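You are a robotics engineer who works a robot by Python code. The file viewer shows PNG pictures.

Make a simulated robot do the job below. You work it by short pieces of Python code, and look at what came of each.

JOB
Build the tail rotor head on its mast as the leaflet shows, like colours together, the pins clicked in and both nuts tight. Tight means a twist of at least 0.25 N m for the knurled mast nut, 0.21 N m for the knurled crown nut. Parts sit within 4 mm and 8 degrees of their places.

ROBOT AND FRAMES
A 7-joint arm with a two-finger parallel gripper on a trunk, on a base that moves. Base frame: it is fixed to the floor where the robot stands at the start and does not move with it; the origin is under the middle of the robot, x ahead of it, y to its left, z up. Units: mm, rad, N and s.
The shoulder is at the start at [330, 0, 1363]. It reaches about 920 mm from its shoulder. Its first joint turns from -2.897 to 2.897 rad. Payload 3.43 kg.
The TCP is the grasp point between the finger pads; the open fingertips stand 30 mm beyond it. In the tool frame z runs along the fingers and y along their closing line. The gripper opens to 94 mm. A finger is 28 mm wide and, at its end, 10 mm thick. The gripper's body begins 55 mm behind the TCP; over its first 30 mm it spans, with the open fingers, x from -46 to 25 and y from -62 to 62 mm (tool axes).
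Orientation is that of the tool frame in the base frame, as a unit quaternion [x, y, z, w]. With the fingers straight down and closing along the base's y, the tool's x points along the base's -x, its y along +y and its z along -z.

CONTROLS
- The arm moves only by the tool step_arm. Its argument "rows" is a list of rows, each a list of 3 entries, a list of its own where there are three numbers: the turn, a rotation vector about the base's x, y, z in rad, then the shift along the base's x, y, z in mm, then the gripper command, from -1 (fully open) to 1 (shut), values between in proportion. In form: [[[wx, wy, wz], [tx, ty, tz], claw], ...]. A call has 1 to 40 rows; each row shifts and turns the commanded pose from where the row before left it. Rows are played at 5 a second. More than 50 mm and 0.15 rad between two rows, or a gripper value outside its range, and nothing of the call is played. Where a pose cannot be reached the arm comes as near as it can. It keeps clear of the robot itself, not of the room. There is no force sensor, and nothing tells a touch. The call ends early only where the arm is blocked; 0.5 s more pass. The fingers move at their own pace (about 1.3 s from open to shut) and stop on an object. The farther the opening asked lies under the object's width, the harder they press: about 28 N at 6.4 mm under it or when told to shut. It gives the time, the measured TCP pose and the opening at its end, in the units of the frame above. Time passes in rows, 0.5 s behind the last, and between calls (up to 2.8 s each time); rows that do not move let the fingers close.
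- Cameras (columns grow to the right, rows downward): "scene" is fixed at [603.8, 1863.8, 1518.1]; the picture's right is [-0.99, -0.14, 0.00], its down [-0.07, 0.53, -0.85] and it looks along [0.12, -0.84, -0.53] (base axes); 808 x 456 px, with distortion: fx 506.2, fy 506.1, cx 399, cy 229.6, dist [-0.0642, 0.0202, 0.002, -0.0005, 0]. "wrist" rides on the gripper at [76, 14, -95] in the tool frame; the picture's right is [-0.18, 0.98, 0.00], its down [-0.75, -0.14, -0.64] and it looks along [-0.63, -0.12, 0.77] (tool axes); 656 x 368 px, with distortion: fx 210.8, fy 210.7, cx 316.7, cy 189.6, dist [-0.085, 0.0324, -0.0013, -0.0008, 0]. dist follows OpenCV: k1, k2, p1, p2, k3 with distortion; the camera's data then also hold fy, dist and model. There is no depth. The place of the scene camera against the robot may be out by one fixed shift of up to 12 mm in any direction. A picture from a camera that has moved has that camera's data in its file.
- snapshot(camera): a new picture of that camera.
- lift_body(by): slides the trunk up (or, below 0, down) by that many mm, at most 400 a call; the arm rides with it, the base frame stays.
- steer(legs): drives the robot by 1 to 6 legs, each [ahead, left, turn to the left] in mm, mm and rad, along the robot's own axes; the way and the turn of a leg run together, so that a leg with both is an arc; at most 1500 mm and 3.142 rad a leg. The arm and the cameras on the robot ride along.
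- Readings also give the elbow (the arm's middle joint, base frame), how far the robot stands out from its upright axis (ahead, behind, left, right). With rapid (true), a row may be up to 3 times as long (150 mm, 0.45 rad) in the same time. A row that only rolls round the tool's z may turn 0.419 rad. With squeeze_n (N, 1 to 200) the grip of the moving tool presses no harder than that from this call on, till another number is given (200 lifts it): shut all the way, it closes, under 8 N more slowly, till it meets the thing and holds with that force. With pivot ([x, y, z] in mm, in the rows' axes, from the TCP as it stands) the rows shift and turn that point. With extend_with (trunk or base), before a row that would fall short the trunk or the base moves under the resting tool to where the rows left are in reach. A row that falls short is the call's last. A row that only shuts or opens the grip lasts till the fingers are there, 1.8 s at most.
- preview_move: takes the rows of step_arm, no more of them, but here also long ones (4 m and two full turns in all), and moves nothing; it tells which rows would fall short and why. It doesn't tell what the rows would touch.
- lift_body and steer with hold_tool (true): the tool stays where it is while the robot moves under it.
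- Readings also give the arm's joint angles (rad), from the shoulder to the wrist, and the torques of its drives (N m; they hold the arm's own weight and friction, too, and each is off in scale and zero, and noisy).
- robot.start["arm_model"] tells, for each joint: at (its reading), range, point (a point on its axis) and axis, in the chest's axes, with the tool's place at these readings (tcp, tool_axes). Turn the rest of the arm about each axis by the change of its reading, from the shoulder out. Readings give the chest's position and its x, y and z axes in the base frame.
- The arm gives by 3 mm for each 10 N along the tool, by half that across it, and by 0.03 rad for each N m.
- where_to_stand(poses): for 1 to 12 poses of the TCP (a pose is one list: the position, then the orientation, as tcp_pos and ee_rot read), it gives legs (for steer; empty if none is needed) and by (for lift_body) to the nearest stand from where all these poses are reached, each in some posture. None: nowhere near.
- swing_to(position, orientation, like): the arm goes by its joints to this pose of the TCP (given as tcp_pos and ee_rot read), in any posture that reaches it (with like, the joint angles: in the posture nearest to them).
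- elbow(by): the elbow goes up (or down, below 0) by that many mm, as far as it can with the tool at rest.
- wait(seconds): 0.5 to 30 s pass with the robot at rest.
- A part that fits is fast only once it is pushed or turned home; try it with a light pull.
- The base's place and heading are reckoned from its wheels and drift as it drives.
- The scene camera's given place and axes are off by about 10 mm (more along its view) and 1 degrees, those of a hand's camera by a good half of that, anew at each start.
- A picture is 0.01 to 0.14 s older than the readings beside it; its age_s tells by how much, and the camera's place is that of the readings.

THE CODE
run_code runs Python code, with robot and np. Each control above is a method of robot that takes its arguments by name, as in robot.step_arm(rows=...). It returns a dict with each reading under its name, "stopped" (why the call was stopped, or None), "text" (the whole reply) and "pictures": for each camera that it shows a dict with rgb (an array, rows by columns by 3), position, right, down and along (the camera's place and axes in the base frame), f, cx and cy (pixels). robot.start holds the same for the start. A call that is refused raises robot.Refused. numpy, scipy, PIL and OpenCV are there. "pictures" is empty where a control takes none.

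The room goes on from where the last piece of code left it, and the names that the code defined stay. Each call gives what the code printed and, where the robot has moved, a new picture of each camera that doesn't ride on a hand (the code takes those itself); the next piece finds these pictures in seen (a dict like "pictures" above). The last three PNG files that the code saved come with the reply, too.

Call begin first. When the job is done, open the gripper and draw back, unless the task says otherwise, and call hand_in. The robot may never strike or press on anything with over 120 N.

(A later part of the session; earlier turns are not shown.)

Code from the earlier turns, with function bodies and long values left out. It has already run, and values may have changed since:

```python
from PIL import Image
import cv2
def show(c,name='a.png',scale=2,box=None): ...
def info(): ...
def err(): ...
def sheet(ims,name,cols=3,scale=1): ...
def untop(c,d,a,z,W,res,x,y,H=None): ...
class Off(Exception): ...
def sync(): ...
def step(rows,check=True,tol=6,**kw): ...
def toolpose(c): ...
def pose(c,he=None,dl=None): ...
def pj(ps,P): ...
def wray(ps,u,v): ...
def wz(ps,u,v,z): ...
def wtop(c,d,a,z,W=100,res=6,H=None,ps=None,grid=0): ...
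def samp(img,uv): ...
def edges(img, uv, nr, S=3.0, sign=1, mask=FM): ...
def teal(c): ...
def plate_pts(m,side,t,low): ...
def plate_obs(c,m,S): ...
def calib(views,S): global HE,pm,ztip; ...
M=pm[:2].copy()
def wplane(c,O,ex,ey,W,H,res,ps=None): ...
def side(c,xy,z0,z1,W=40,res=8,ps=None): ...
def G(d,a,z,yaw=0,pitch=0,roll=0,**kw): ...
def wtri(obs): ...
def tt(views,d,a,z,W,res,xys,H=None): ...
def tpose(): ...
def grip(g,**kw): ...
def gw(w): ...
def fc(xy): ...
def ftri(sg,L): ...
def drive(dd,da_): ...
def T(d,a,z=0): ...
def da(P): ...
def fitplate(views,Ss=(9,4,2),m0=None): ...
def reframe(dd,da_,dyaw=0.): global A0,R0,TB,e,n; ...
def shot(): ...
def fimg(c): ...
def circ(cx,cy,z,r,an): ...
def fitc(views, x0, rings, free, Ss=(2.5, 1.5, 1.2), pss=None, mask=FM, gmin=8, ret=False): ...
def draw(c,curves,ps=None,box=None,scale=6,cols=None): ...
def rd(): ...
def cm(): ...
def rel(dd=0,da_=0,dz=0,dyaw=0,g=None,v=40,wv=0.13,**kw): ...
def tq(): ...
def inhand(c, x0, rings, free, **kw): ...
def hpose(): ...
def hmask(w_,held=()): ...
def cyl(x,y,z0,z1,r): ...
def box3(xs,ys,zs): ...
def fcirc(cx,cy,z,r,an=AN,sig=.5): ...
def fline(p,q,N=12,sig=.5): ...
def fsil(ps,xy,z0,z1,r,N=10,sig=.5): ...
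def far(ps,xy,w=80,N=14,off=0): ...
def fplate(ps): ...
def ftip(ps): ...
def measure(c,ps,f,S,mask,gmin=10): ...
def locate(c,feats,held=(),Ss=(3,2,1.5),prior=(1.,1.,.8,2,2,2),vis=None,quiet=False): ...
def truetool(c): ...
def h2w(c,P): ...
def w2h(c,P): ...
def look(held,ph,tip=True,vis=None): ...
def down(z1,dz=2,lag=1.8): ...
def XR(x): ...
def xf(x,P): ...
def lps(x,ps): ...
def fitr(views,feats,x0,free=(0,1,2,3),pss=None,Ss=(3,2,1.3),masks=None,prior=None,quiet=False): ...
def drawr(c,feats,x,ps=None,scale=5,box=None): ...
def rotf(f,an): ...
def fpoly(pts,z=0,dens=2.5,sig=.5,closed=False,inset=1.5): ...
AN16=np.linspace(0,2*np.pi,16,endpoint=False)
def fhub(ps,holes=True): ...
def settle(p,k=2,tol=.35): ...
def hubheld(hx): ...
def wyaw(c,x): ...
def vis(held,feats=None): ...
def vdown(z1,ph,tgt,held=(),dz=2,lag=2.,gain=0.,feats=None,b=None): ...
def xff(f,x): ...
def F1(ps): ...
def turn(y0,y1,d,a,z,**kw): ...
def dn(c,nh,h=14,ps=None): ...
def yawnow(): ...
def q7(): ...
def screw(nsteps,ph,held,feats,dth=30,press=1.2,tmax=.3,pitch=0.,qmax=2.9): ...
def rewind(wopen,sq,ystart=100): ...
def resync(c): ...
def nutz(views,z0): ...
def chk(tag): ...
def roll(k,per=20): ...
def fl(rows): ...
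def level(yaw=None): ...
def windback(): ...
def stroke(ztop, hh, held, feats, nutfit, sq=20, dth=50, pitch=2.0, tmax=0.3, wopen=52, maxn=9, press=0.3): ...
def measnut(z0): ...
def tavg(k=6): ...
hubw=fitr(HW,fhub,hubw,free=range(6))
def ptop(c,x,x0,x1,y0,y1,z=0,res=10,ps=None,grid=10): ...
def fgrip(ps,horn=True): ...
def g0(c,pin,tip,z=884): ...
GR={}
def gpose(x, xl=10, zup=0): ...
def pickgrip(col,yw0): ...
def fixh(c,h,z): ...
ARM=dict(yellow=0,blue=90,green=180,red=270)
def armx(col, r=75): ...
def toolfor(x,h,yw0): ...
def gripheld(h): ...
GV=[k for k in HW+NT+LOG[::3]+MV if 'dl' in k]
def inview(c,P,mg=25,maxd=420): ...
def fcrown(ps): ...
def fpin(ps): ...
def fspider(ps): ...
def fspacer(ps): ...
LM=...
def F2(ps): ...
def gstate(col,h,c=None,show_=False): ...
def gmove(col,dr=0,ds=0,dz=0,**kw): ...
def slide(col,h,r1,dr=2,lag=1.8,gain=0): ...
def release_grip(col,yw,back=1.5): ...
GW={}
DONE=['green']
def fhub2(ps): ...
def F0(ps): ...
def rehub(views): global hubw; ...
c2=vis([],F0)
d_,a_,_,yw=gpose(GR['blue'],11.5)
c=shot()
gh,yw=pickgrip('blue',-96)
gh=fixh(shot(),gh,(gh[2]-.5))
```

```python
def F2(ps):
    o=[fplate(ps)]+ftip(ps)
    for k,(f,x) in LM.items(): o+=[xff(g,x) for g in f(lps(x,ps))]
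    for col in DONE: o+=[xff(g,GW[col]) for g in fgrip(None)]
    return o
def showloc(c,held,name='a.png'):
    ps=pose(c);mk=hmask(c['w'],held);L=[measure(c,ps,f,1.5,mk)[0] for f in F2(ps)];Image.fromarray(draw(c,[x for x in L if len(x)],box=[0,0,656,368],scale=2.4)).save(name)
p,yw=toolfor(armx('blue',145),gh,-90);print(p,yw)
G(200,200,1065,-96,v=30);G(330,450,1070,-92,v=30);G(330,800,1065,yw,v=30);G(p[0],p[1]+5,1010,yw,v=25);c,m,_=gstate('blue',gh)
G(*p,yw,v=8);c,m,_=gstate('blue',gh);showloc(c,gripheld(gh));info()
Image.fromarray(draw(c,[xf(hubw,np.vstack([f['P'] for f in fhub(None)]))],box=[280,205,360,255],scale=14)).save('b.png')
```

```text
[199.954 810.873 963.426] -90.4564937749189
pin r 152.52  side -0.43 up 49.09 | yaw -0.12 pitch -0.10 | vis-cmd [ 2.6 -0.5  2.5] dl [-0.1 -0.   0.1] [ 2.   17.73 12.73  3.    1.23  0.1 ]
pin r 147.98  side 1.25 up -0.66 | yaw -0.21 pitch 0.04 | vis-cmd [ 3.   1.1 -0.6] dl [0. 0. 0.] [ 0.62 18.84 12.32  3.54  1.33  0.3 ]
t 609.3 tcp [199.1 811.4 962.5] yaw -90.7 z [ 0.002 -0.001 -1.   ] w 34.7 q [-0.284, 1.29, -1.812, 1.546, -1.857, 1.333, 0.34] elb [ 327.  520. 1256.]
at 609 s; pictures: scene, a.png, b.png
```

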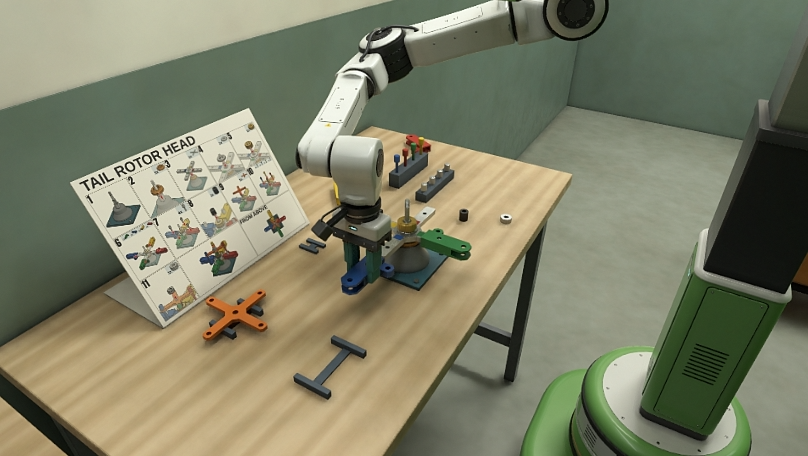

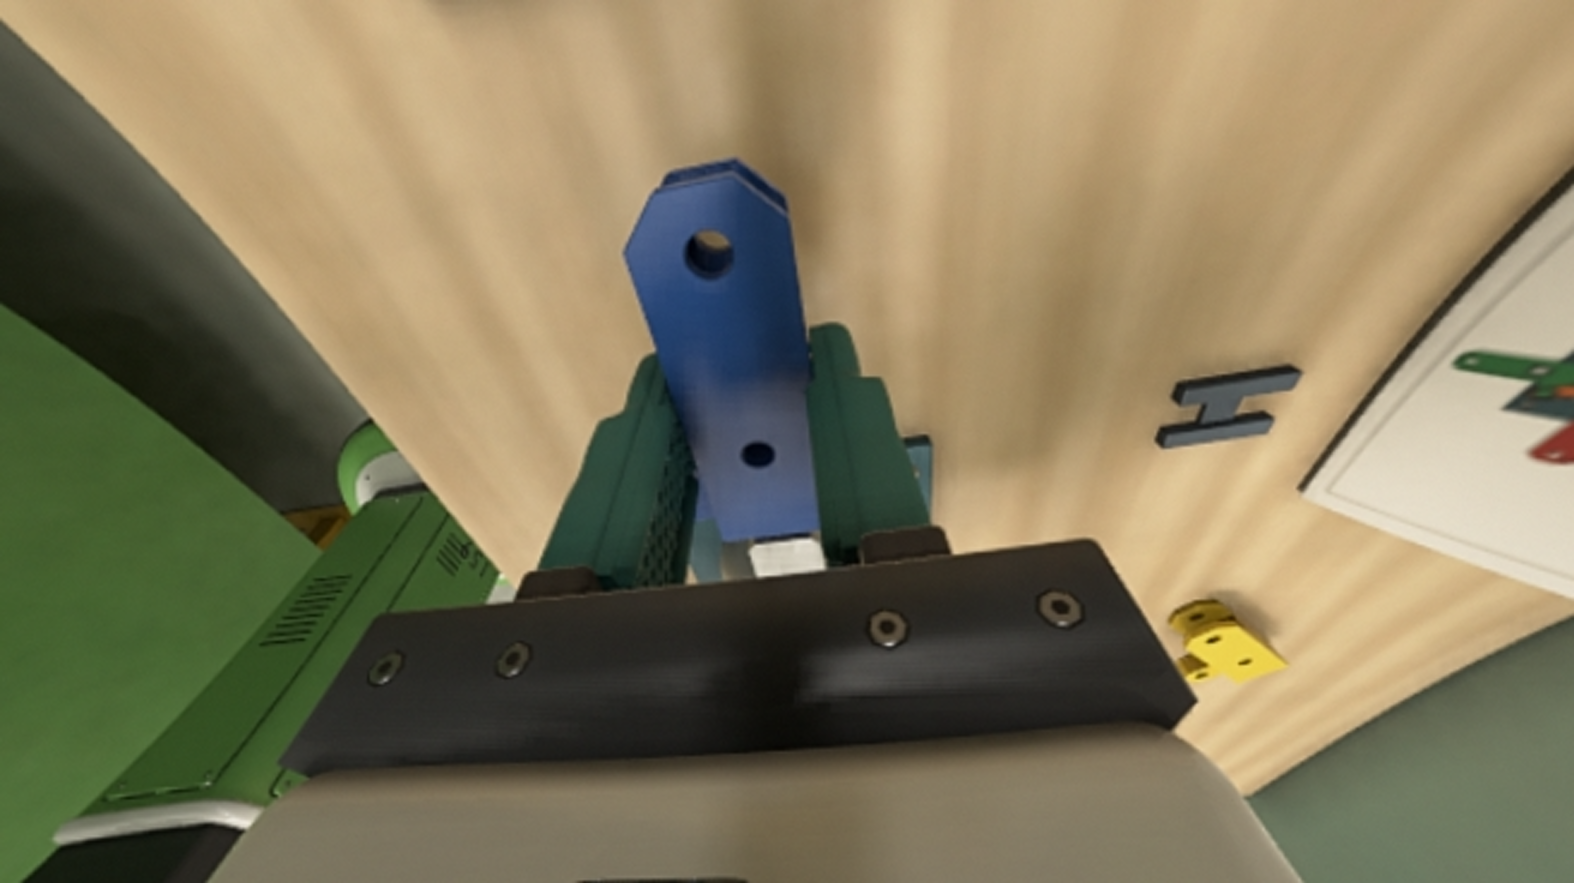

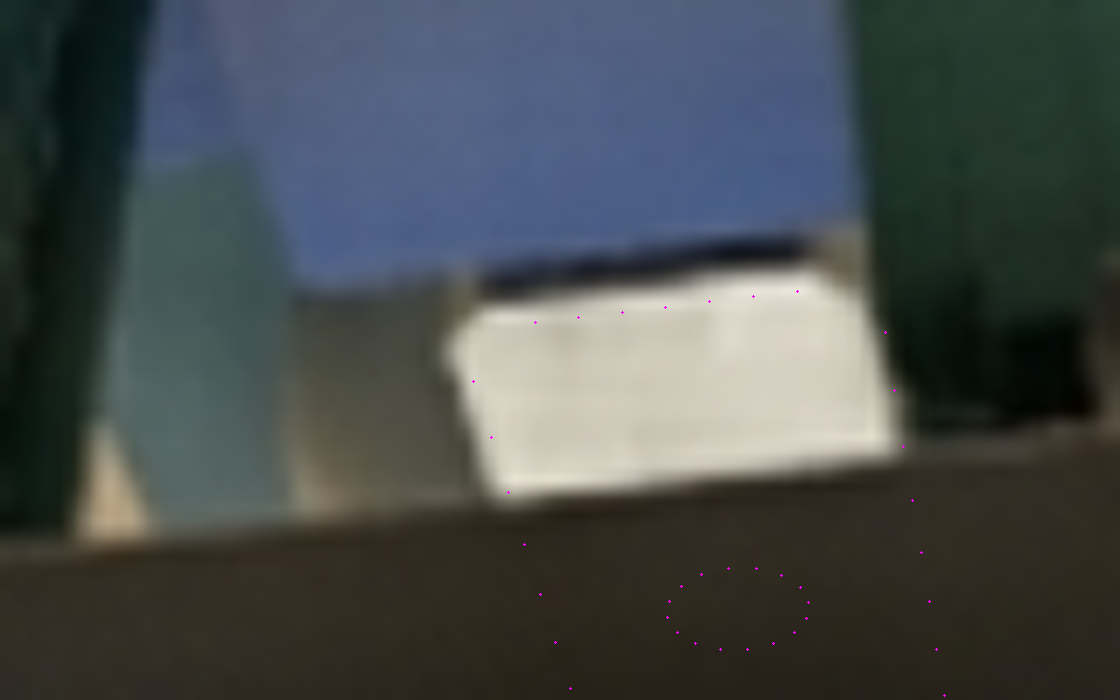

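```python
BODY=np.array([(85,368),(113,318),(140,262),(150,246),(180,243),(183,251),(440,224),(442,208),(480,206),(500,230),(500,300),(545,368)])
def hmask(w_,held=()):
    m=np.zeros((368,656),np.uint8);cv2.fillPoly(m,[BODY],1);hp=hpose()
    def hull(P): cv2.fillConvexPoly(m,cv2.convexHull(pj(hp,P).round().astype(np.int32)),1)
    for sg in (-1,1):
        hull(box3((-14,15),(sg*(w_/2+.5),sg*(w_/2+10.5)),(-29.5,0)))
        hull(np.vstack([box3((-14,12),(sg*(w_/2-1.8),sg*(w_/2+15)),(-3,10)),box3((-14,12),(sg*(w_/2-1.8),sg*(w_/2+20)),(50,))]))
        hull(box3((-14,20),(sg*(w_/2+2),sg*(w_/2+24)),(45,55)))
    for P in held: hull(P)
    return cv2.dilate(m,np.ones((3,3),np.uint8))
for k in GV: k.pop('hm',None)
vs=[k for k in GV if inview(k,GR['yellow'][:3],maxd=560)];print(len(vs))
GR['yellow']=fitr(vs,fgrip,GR['yellow']);LM['yellow']=(fgrip,GR['yellow'])
vs2=[k for k in GV+[c,c2] if inview(k,[409.5,714,868],maxd=400) and k['q'][0]<.3];print(len(vs2))
sheet([wtop(k,409.5,714,868,70,6) for k in vs2[:8]],'b.png',4)
c=vis(gripheld(gh),F2);gstate('blue',gh,c);showloc(c,gripheld(gh))
im=c['rgb'].copy();im[hmask(c['w'],gripheld(gh))==0]//=2;show(im,'c.png')
```

```text
16
fit [499.76 480.84 884.1 ] [131.83   0.     0.  ] med 0.26 n 2218
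5
pin r 146.76  side 1.55 up -0.61 | yaw -0.23 pitch 0.05 | vis-cmd [ 1.7  1.4 -0.5] dl [-0.3 -1.2  0.1] [ 0.62 18.84 12.32  3.54  1.33  0.3 ]
at 609 s; pictures: b.png, a.png, c.png
```

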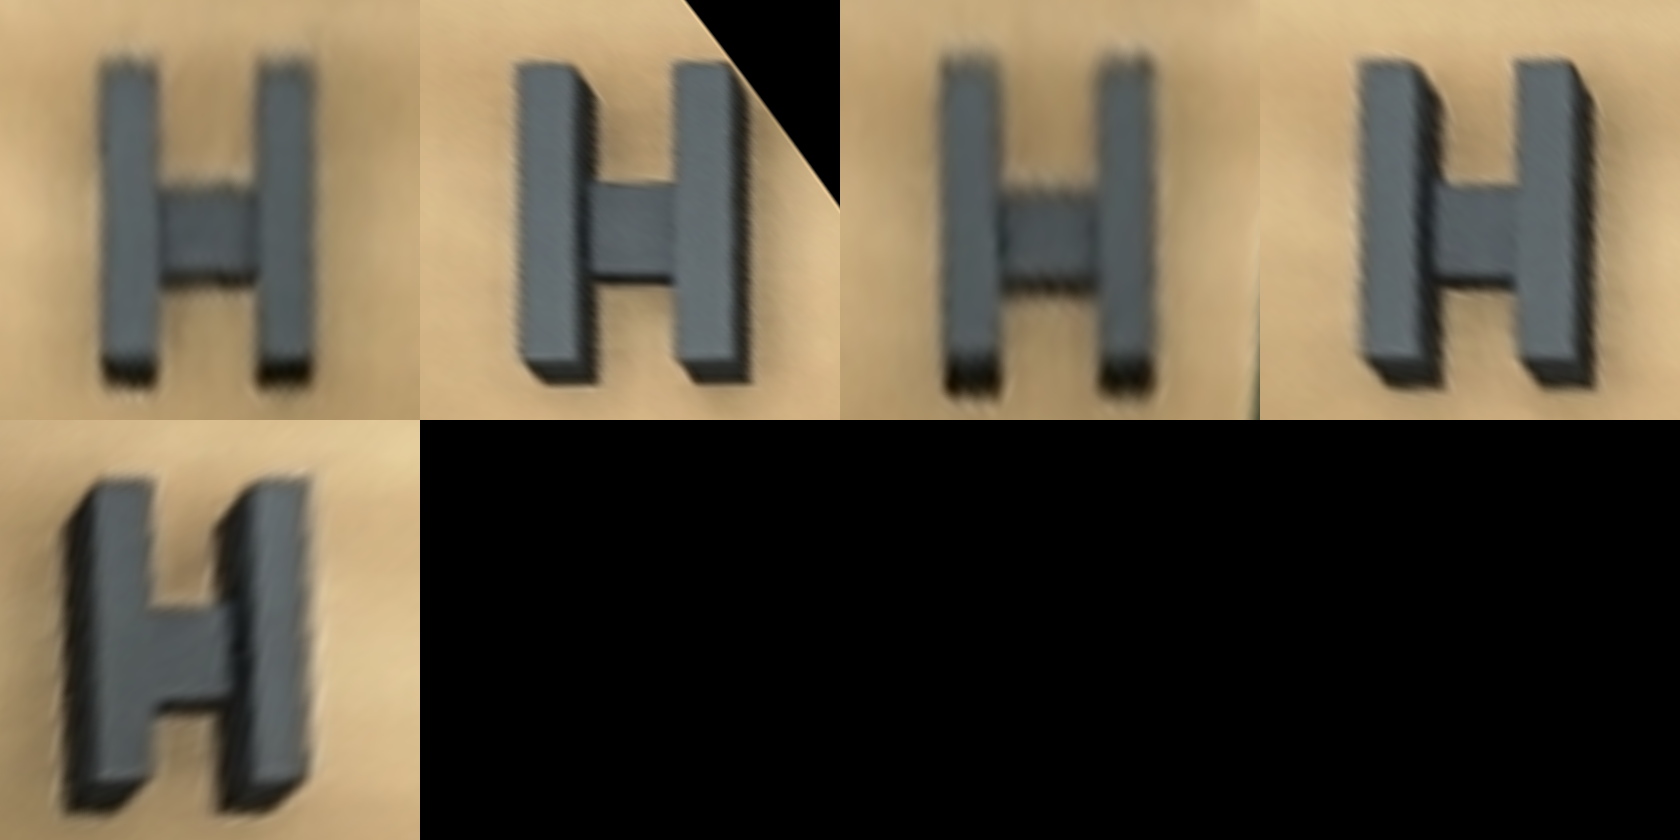

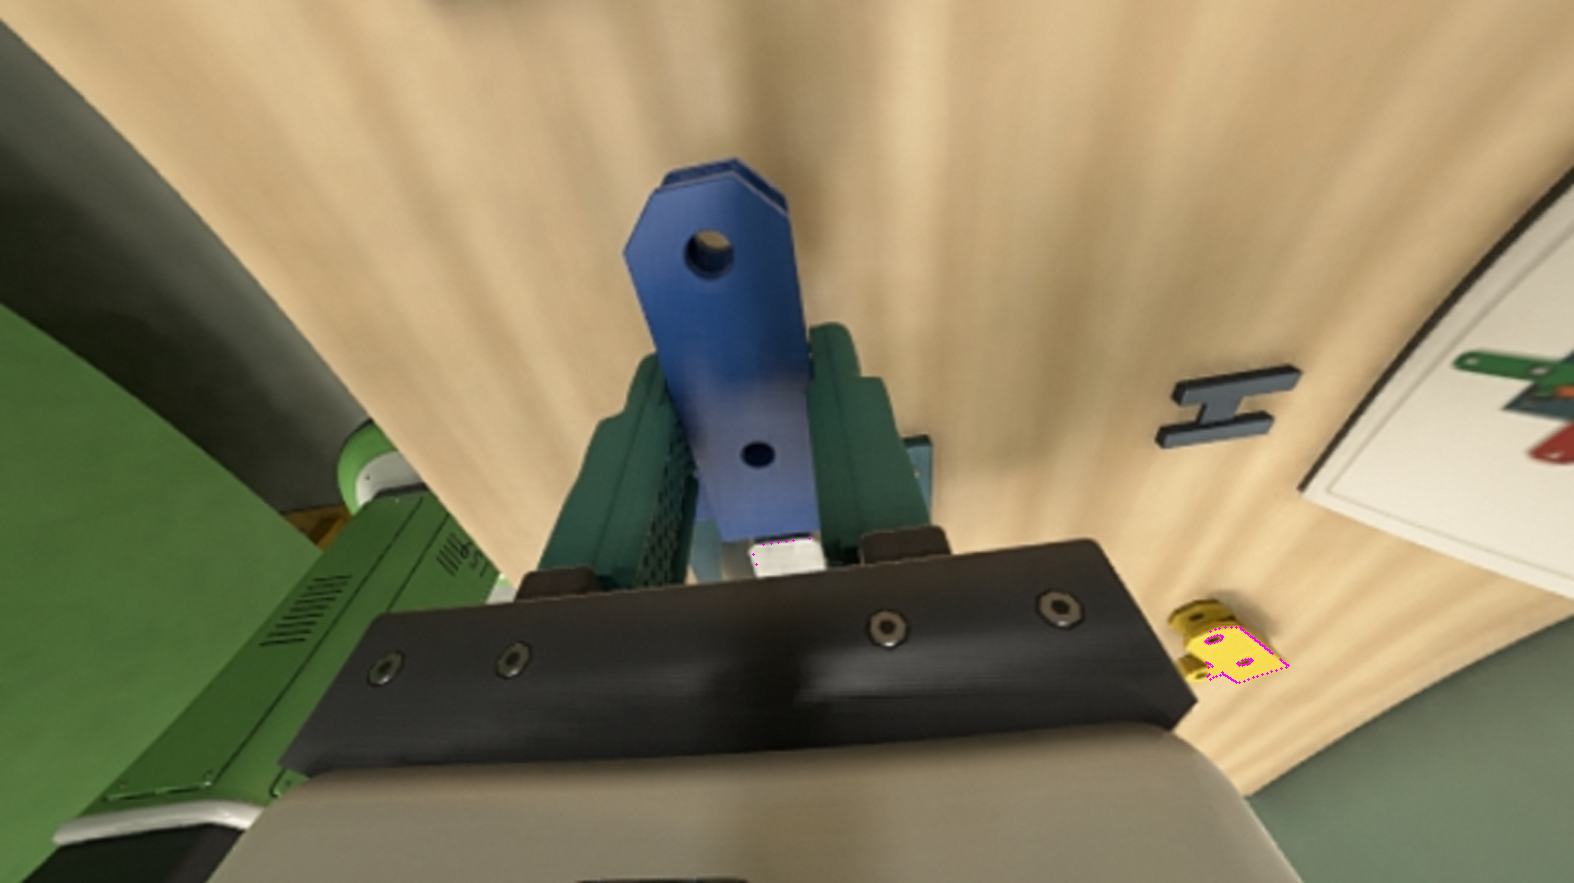

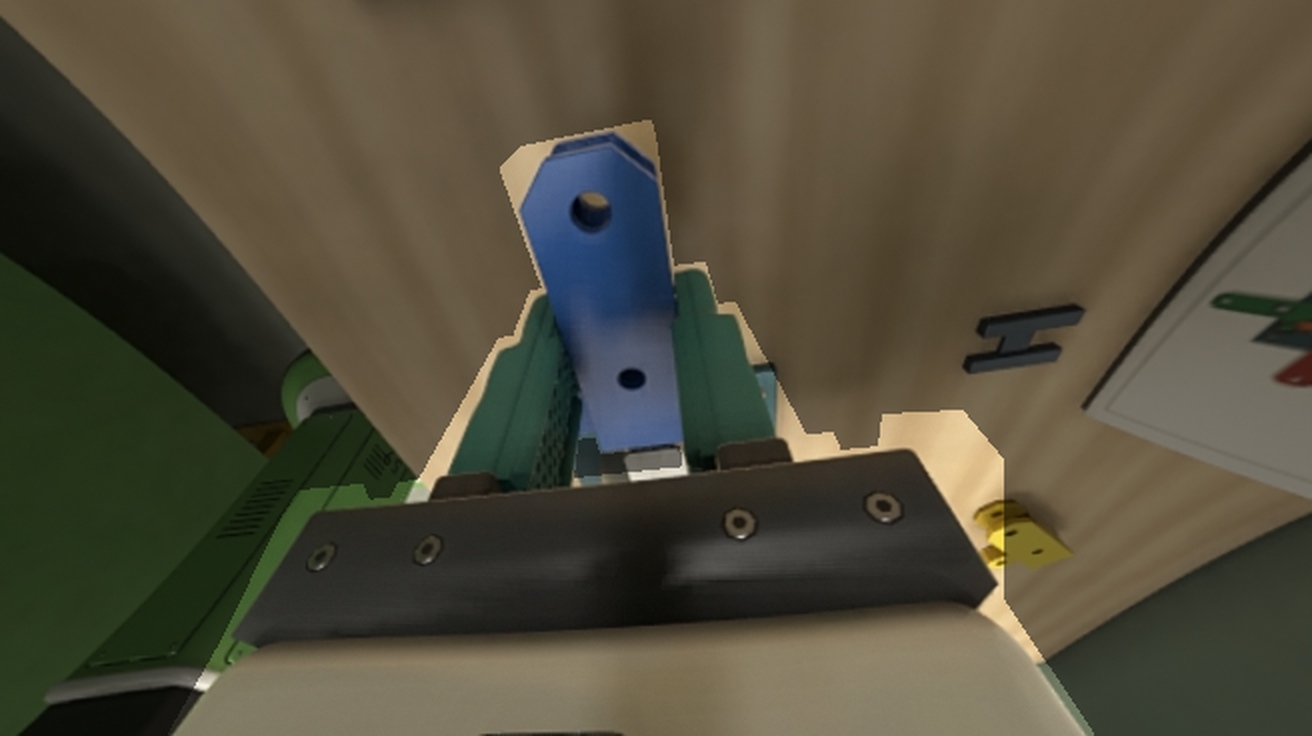

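```python
def fbox(ps,lo,hi,dens=4,sig=.5,skip=None):
    lo=np.array(lo,float);hi=np.array(hi,float);cam=ps[1];o=[];B=[lo,hi]
    for ax in range(3):
        a1,a2=[i for i in range(3) if i!=ax]
        if hi[ax]-lo[ax]<7: continue
        for s1 in (0,1):
            for s2 in (0,1):
                f1=(cam[a1]>hi[a1]) if s1 else (cam[a1]<lo[a1]);f2=(cam[a2]>hi[a2]) if s2 else (cam[a2]<lo[a2])
                if f1==f2: continue
                p=np.zeros(3);q=np.zeros(3);p[a1]=q[a1]=B[s1][a1];p[a2]=q[a2]=B[s2][a2];p[ax]=lo[ax]+1.5;q[ax]=hi[ax]-1.5
                f=fline(p,q,max(2,int((hi[ax]-lo[ax])/dens)),sig*(2 if p[2]==q[2]==lo[2] else 1));f['gmin']=25
                if skip: k=~skip(f['P']);f['P']=f['P'][k];f['Tn']=f['Tn'][k]
                if len(f['P']): o.append(f)
    return o
def fwst(ps):
    sk=lambda P:(abs(P[:,0])<13)&(abs(P[:,1])<10)
    return fbox(ps,(-25,8.3,-6),(25,17.7,0),skip=sk)+fbox(ps,(-25,-17.7,-6),(25,-8.3,0),skip=sk)
def fhst(ps):
    sk=lambda P:(abs(P[:,0])<22)&(abs(P[:,1])<48)
    return fbox(ps,(-35,46,-12),(35,55.5,0),skip=sk)+fbox(ps,(-35,-55.5,-12),(35,-46,0),skip=sk)
LM['wst']=(fwst,fitr(vs2,fwst,[409.5,714.3,868,0]))
def ftab(ps): return [fline([0,-500,0],[0,500,0],50,.7)] if ps[1][0]>15 else []
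vt=[k for k in GV if pose(k)[1][0]>60 and any(inview(k,[0,a,862],maxd=500) for a in (450,650,850))];print(len(vt))
x=fitr(vt,ftab,[0,650,862,0],free=(0,3),Ss=(8,5,3,2));LM['tab']=(ftab,x)
vh=[k for k in GV+[c2] if inview(k,[159,974,874],maxd=480) and k['w']!=93.9];print(len(vh))
if vh: 
    LM['hst']=(fhst,fitr(vh,fhst,[159.3,974,874,0],free=(0,1,3)));sheet([drawr(k,fhst,LM['hst'][1],scale=3) for k in vh[:4]],'c.png',2)
def fyel(ps):
    o=fgrip(ps)
    for f in o: f['sig']*=3
    return o
LM['yellow']=(fyel,GR['yellow'])
def fhub2(ps):
    o=[]
    for col,an in ARM.items():
        f=fpoly([(26,-8.4),(41,-8.4),(41,8.4),(26,8.4)],closed=True,sig=.35)
        if col not in DONE: f+=fpoly([(29,12),(103,12)],dens=2,sig=.6)+fpoly([(29,-12),(103,-12)],dens=2,sig=.6)+fpoly([(105.3,-9),(105.3,9)],sig=.8)+[fcirc(75,0,0,4.5,AN16,.35)]
        else: f=f[:1]+f[2:]
        o+=[rotf(g,np.radians(an)) for g in f]
    return o
LM['hub']=(fhub2,hubw)
BODY=np.array([(85,368),(113,318),(140,262),(155,253),(455,222),(500,292),(494,305),(545,368)])
c=vis(gripheld(gh),F2);gstate('blue',gh,c);showloc(c,gripheld(gh))
Image.fromarray(draw(c,[xf(hubw,np.vstack([f['P'] for f in fhub2(None)]))],box=[280,205,360,255],scale=14)).save('b.png')
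```

```text
fit [409.47 714.79 868.02] [0.5 0.  0. ] med 0.28 n 211
31
fit [  1.79 650.   862.  ] [0.25 0.   0.  ] med 0.32 n 602
4
fit [157.95 975.23 874.  ] [0.22 0.   0.  ] med 0.26 n 258
pin r 146.98  side 0.70 up -0.72 | yaw -0.21 pitch 0.03 | vis-cmd [ 2.   0.6 -0.7] dl [ 0.6 -1.  -0.1] [ 0.62 18.84 12.32  3.54  1.33  0.3 ]
at 609 s; pictures: c.png, a.png, b.png
```

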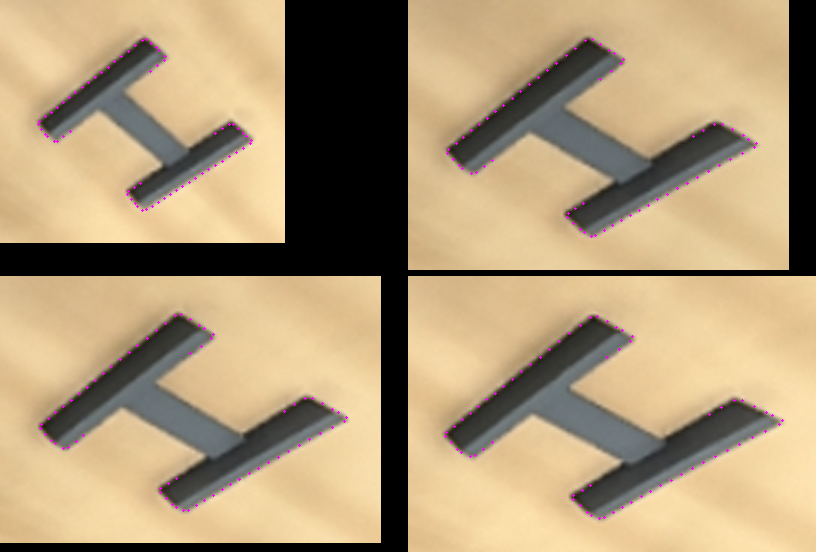

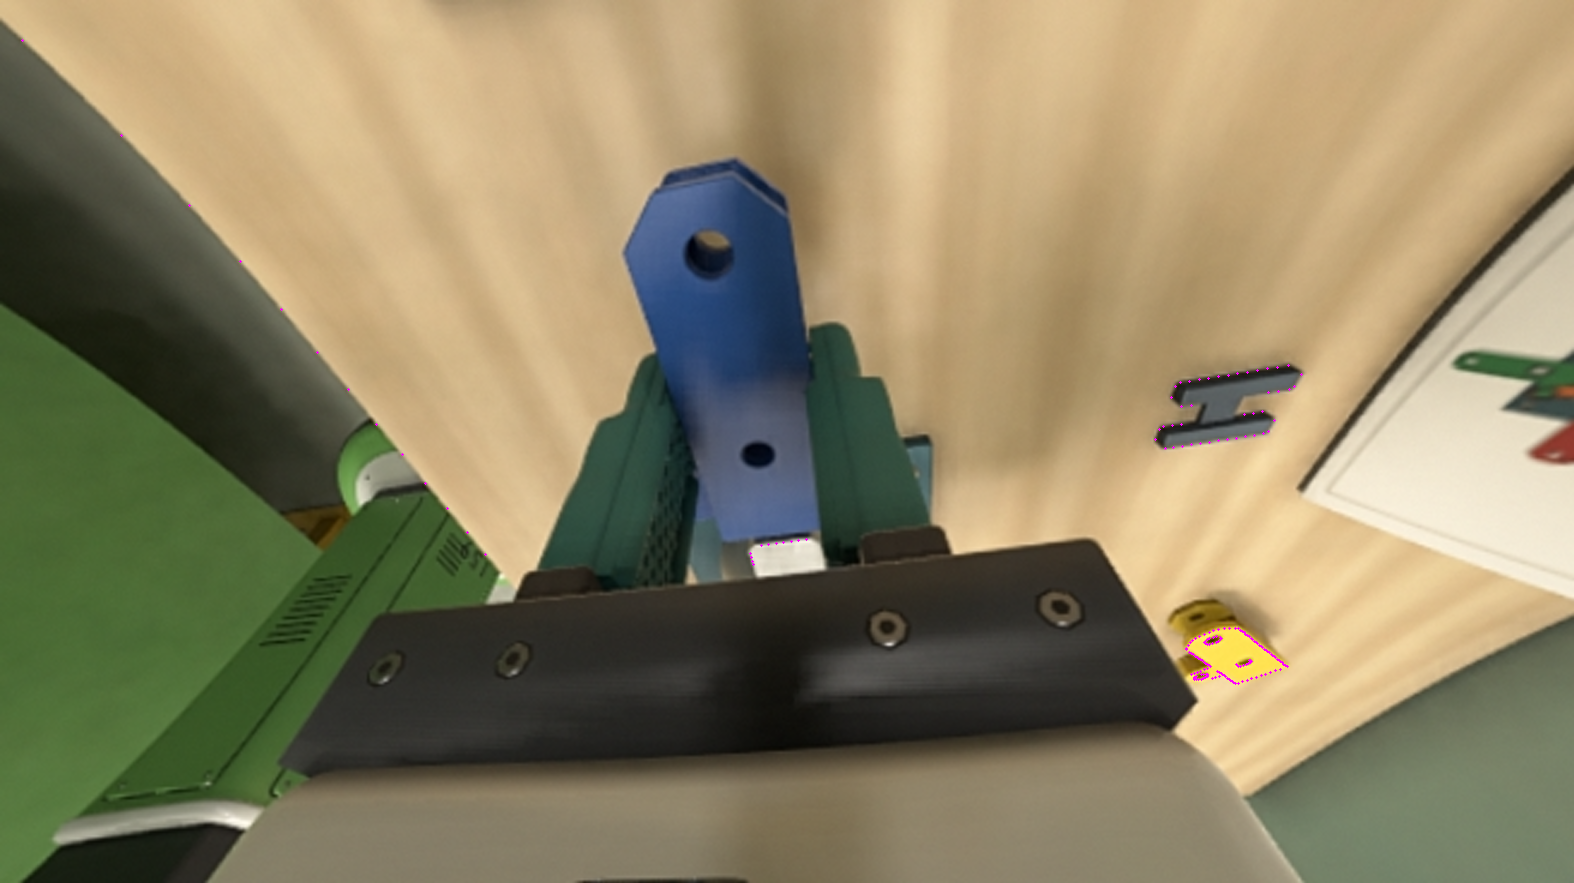

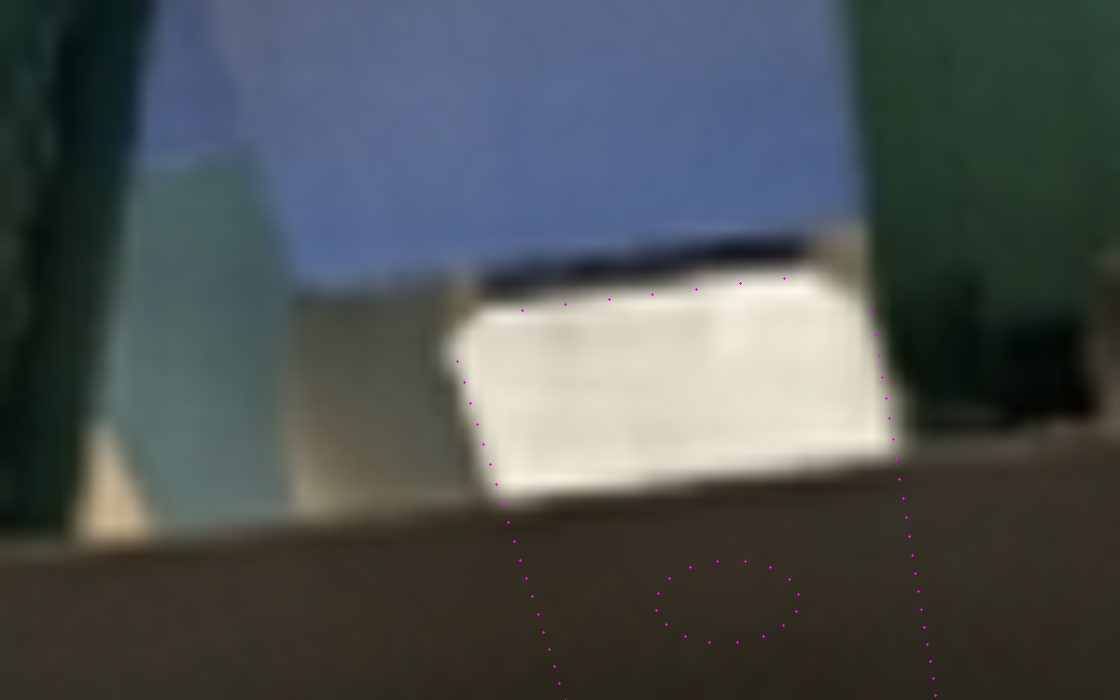

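```python
gmove('blue',-2,-.2,.5);gstate('blue',gh)
slide('blue',gh,126,2,3.3)
c=shot();show(c,'b.png');fitr([c],fgrip,gh,free=range(6),pss=[hpose()])
```

```text
pin r 145.67  side 0.68 up 0.38 | yaw -0.20 pitch -0.02 | vis-cmd [ 2.6  0.7 -0.1] dl [-0.7 -0.   0.2] [ 1.24 18.16 11.91  3.45  1.26  0.3 ]
pin r 143.41  side 0.33 up 0.80 | yaw -0.21 pitch -0.02 | vis-cmd [2.4 0.3 0.3] dl [0.  0.7 0.3] [ 1.02 17.91 11.43  3.32  1.3   0.16]
pin r 141.59  side 0.63 up 0.55 | yaw -0.22 pitch -0.03 | vis-cmd [2.5 0.6 0.1] dl [0.1 0.4 0.4] [ 1.03 18.41 11.66  3.89  1.2   0.1 ]
pin r 139.52  side 1.01 up 0.86 | yaw -0.21 pitch -0.05 | vis-cmd [2.4 0.9 0.4] dl [0.6 1.5 0.2] [ 0.81 18.38 11.81  3.64  1.11  0.2 ]
pin r 138.29  side 1.12 up 1.20 | yaw -0.19 pitch -0.03 | vis-cmd [3.2 1.  0.7] dl [0.3 0.  0.2] [ 0.91 17.77 11.76  3.11  1.26  0.26]
pin r 136.37  side 0.68 up 0.57 | yaw -0.19 pitch 0.09 | vis-cmd [3.2 0.5 0.2] dl [-0.7 -0.3  0.6] [ 1.4  17.1  11.13  4.54  1.63  0.48]
pin r 133.28  side 0.29 up 0.86 | yaw -0.16 pitch -0.00 | vis-cmd [2.1 0.1 0.4] dl [-0.2 -0.7  0.5] [ 1.52 18.34 11.77  3.75  1.28  0.16]
pin r 131.43  side 0.43 up 0.61 | yaw -0.18 pitch -0.05 | vis-cmd [2.2 0.2 0.1] dl [-1.1 -0.2  0.6] [ 0.96 17.3  11.98  3.99  1.26  0.13]
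pin r 128.22  side 0.57 up 0.88 | yaw -0.05 pitch 0.04 | vis-cmd [0.9 0.4 0.5] dl [-0.8 -0.5 -0. ] [ 0.29 17.26 11.52  3.9   1.49 -0.1 ]
code18:50: RuntimeWarning: invalid value encountered in cast
  ok&=mask[np.clip(out[:,1].astype(int),0,367),np.clip(out[:,0].astype(int),0,655)]==0
pin r 127.07  side 0.51 up 0.87 | yaw 0.05 pitch 0.07 | vis-cmd [1.1 0.4 0.5] dl [-0.   0.5  0. ] [ 0.85 16.88 12.    3.81  1.56  0.12]
fit [ 12.28   0.39 -10.1 ] [179.87   0.05   0.24] med 0.14 n 70
at 616 s; pictures: scene, b.png
```

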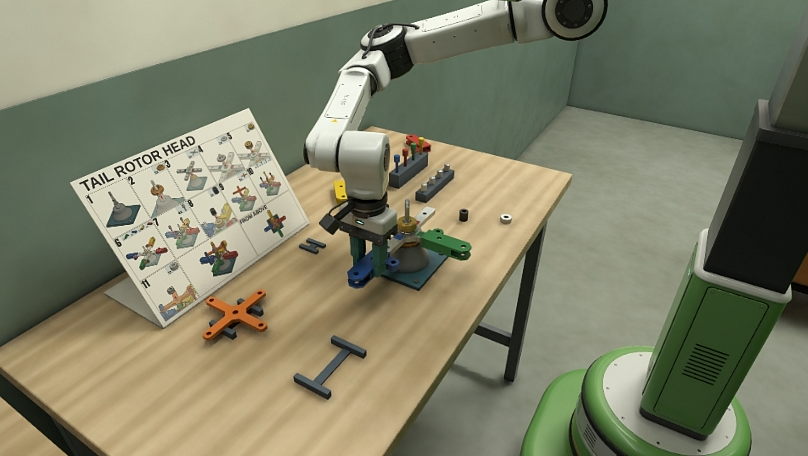

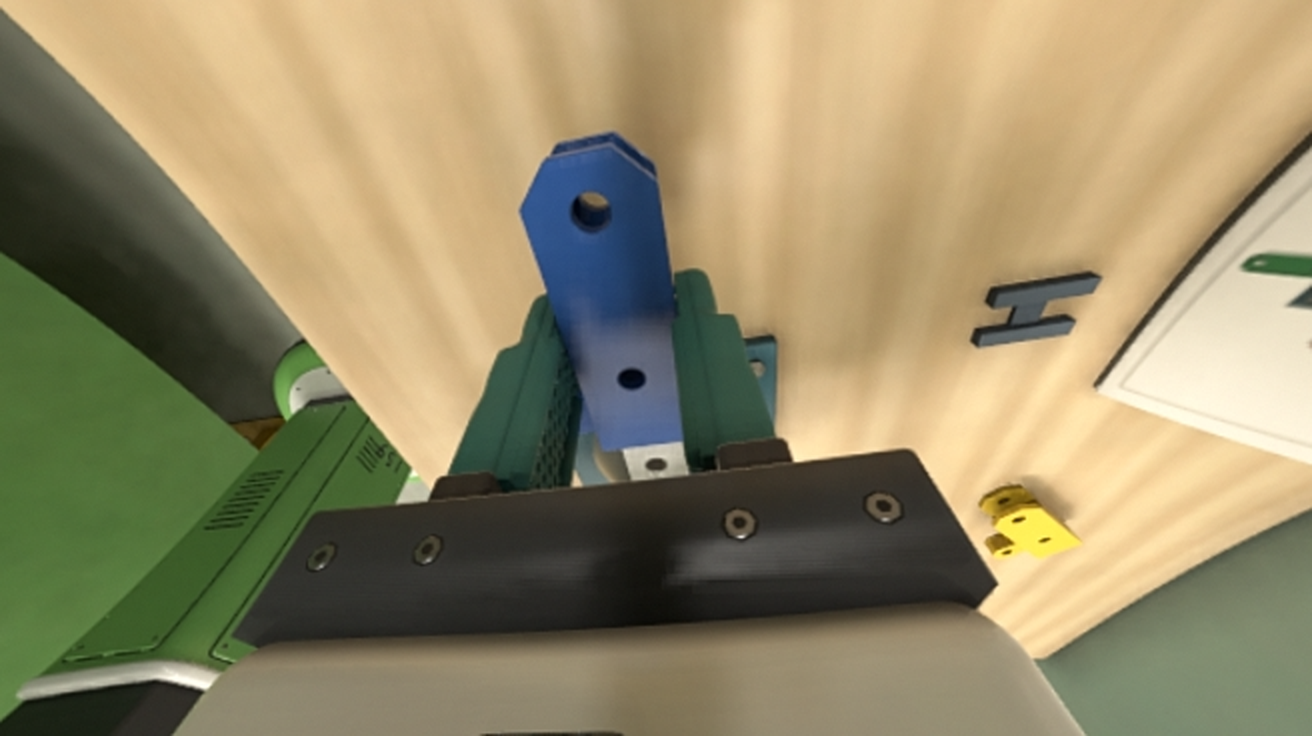

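```python
import warnings;warnings.filterwarnings('ignore')
def home(col,h):
    if not slide(col,h,78,6,3.6): return False
    last=None
    for i in range(9):
        gmove(col,-1.2,v=3);c,m,cmd=gstate(col,h);r_=m[0]+32.6
        if last is not None and r_<76.3 and last-r_<.35: print('home');return True
        if cmd[0]>4.2: return False
        last=r_
    return False
ok=home('blue',gh);print(ok)
if ok:
    GW['blue']=release_grip('blue',yw,1.5);DONE.append('blue');c=vis([],F0);G(M[0],M[1],1062,-180,wv=.145);c2=vis([],F0);rehub([c,c2])
```

```text
pin r 120.94  side 0.44 up 0.94 | yaw -0.13 pitch -0.02 | vis-cmd [0.9 0.2 0.5] dl [ 0.8 -1.8  0.5] [ 0.72 17.36 11.19  4.39  1.27  0.11]
pin r 115.56  side 0.58 up 0.86 | yaw -0.06 pitch 0.09 | vis-cmd [1.5 0.4 0.5] dl [ 0.7 -0.  -0.2] [ 1.88 17.01 11.17  4.97  1.23  0.26]
pin r 108.63  side 0.12 up 0.82 | yaw -0.22 pitch 0.01 | vis-cmd [ 0.5 -0.2  0.4] dl [-1.  -0.2 -0.8] [ 0.8  17.14 12.35  3.3   1.22  0.03]
pin r 103.63  side 0.55 up 0.74 | yaw -0.20 pitch 0.02 | vis-cmd [1.5 0.2 0.3] dl [-0.   0.5  0.7] [ 0.59 17.92 12.06  3.47  1.31  0.27]
pin r 97.35  side 0.62 up 0.78 | yaw -0.16 pitch 0.02 | vis-cmd [1.2 0.3 0.3] dl [ 0.4  0.1 -0.4] [ 1.78 16.29 11.66  4.42  1.42  0.15]
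pin r 91.90  side 0.74 up 0.24 | yaw -0.06 pitch -0.03 | vis-cmd [ 1.7  0.5 -0.2] dl [0.5 0.9 0.5] [ 0.71 15.85 11.18  4.21  1.37  0.11]
pin r 85.60  side 0.73 up 0.56 | yaw -0.04 pitch 0.02 | vis-cmd [1.4 0.6 0.1] dl [ 0.2  0.1 -0.1] [ 0.33 15.4  11.26  4.28  1.78  0.11]
pin r 79.50  side 0.75 up 0.83 | yaw -0.09 pitch -0.00 | vis-cmd [1.2 0.5 0.4] dl [ 0.3 -0.1 -1.1] [ 0.77 15.   11.99  4.19  1.24  0.2 ]
pin r 79.61  side 0.58 up 0.89 | yaw -0.14 pitch -0.01 | vis-cmd [1.7 0.3 0.4] dl [ 0.4 -0.1 -1. ] [ 1.1  16.33 11.52  3.78  1.23  0.14]
pin r 78.01  side 0.77 up 0.77 | yaw -0.06 pitch 0.09 | vis-cmd [1.2 0.6 0.4] dl [-0.3  1.9 -0.6] [ 1.11 16.49 11.56  4.73  1.35  0.07]
pin r 76.70  side 0.69 up 0.82 | yaw -0.04 pitch 0.08 | vis-cmd [1.1 0.5 0.4] dl [ 0.1 -0.   0.1] [ 0.62 16.57 11.64  4.57  1.51  0.25]
pin r 75.33  side 0.64 up 0.87 | yaw -0.03 pitch 0.05 | vis-cmd [1.  0.4 0.5] dl [-0.3 -0.8 -0.7] [ 0.99 15.66 11.04  4.85  1.45  0.42]
pin r 75.24  side 0.67 up 0.85 | yaw -0.02 pitch 0.15 | vis-cmd [2.1 0.4 0.5] dl [-0.3 -0.9 -0.7] [ 2.09 15.93 11.01  5.25  1.65  0.78]
home
True
fit [199.19 727.94 953.01] [89.89  0.    0.  ] med 0.16 n 97
on arm [-0.53  0.36 -0.04] 0.41
fit [198.99 653.56 948.15] [-0.42  0.    0.  ] med 0.23 n 505
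green on arm [-0.59  0.31  0.22] -0.27
blue on arm [-0.53  0.16  0.08] -0.22
at 634 s; pictures: scene, a.png, b.png
```

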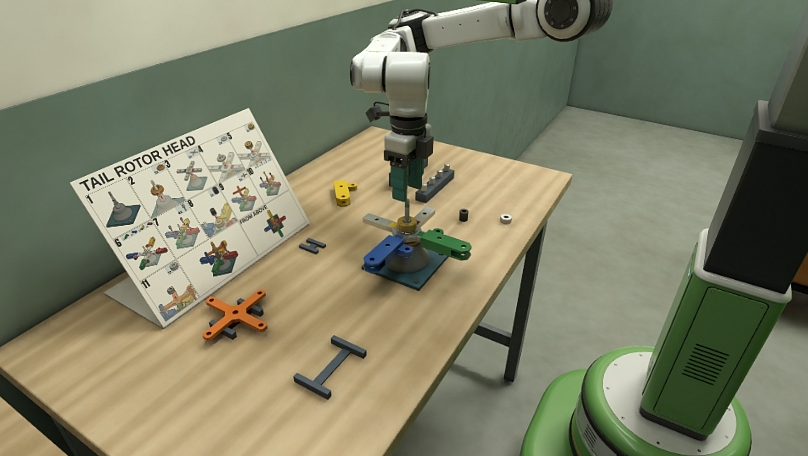

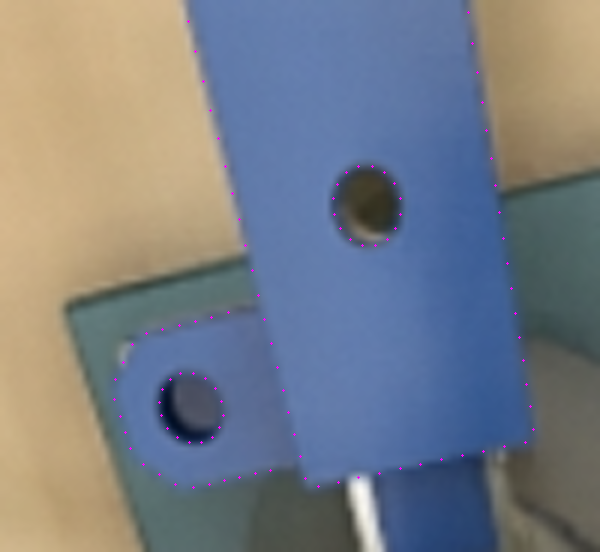

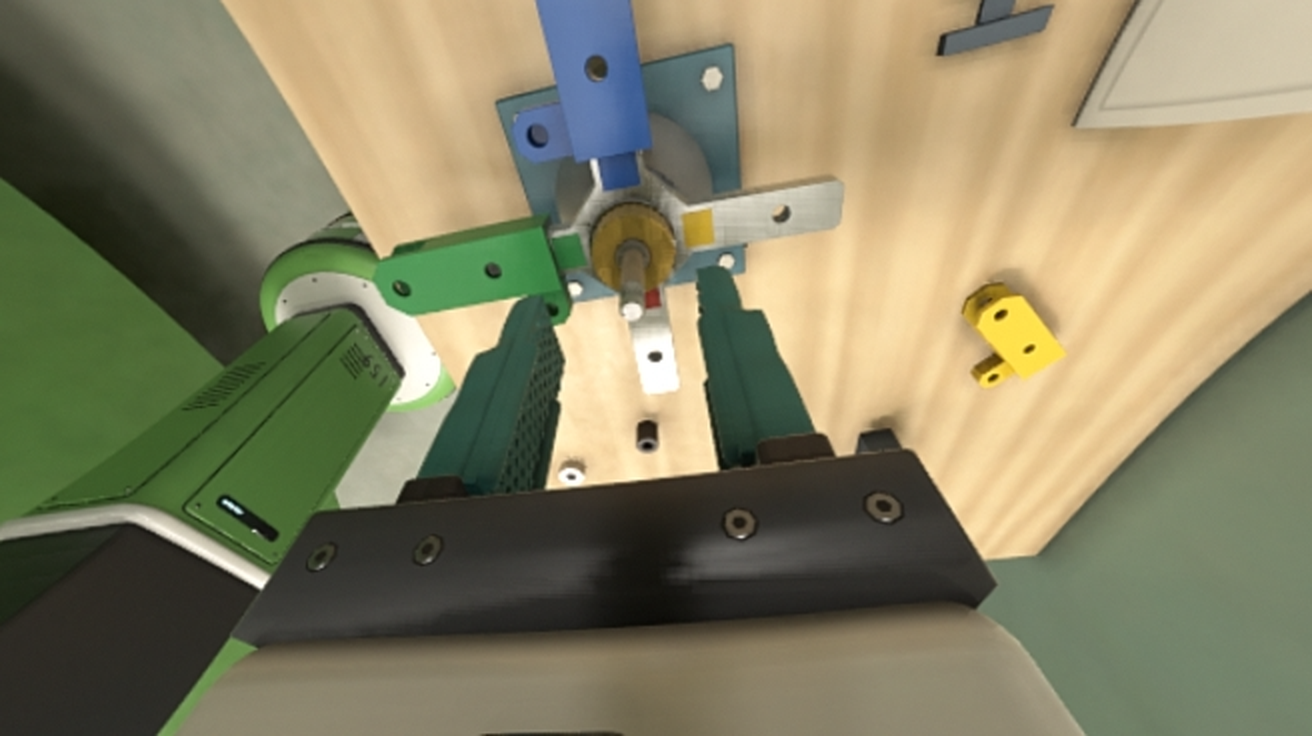

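```python
LM.pop('yellow')
d_,a_,_,yw=gpose(GR['yellow'],11.5);yw=yw-360;print(d_,a_,yw)
G(400,540,1062,-110,g=gw(56),wv=.145);G(d_,a_,975,yw,v=30);c=shot();info()
GR['yellow']=fitr([c],fgrip,GR['yellow'],Ss=(5,3,2,1.3))
gh,yw=pickgrip('yellow',-48);gh=fixh(shot(),gh,(gh[2]-.35))
p,yw=toolfor(armx('yellow',145),gh,-180);print(p,yw)
G(450,500,1040,-60,v=25);G(400,560,1040,yw,wv=.14);G(p[0]+5,p[1],1010,yw,v=20);c,m,_=gstate('yellow',gh)
G(*p,yw,v=8);c,m,_=gstate('yellow',gh);showloc(c,gripheld(gh),'c.png');info()
Image.fromarray(draw(c,[xf(hubw,np.vstack([f['P'] for f in fhub2(None)]))],box=[280,205,360,255],scale=14)).save('b.png')
```

```text
492.089924726326 489.40676890136666 -48.1690279832203
t 638.0 tcp [491.8 492.5 976. ] yaw -48.2 z [ 0.001 -0.002 -1.   ] w 55.6 q [0.546, 1.415, -1.895, 1.435, -1.691, 1.232, -1.365] elb [ 333.  226. 1294.]
fit [501.62 480.56 884.45] [132.12   0.     0.  ] med 0.21 n 153
fit [501.44 480.31 883.6 ] [132.04   0.     0.  ] med 0.25 n 130
fit [11.04 -0.83 -9.99] [180.42   0.     0.  ] med 0.33 n 112
read [492.725 488.606 894.   ]
34.7
fit [10.67  0.39 -9.42] [179.97  -0.36   0.67] med 0.13 n 75
z by reading -10.0
fit [10.77  0.43 -9.53] [180.07  -0.54   0.33] med 0.16 n 79
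34.7
fit [10.97  0.4  -9.88] [180.16   0.     0.  ] med 0.25 n 78
[354.958 652.798 962.937] -180.57836097570382
pin r 151.23  side 0.34 up 48.09 | yaw -0.34 pitch 0.21 | vis-cmd [1.2 0.1 1.2] dl [-0.  -0.7 -1. ] [ 0.93 17.44 11.88  3.92  1.11  0.05]
pin r 145.24  side 0.31 up -0.20 | yaw -0.26 pitch 0.17 | vis-cmd [ 0.2  0.1 -0.1] dl [-0.5 -1.   0.5] [ 0.65 16.95 12.    3.69  1.24  0.16]
t 652.2 tcp [354.4 650.9 963.9] yaw 179.1 z [ 0.004  0.001 -1.   ] w 34.7 q [0.264, 1.257, -1.798, 1.655, -1.913, 1.381, 1.475] elb [ 344.  331. 1243.]
at 652 s; pictures: scene, a.png, c.png, b.png
```

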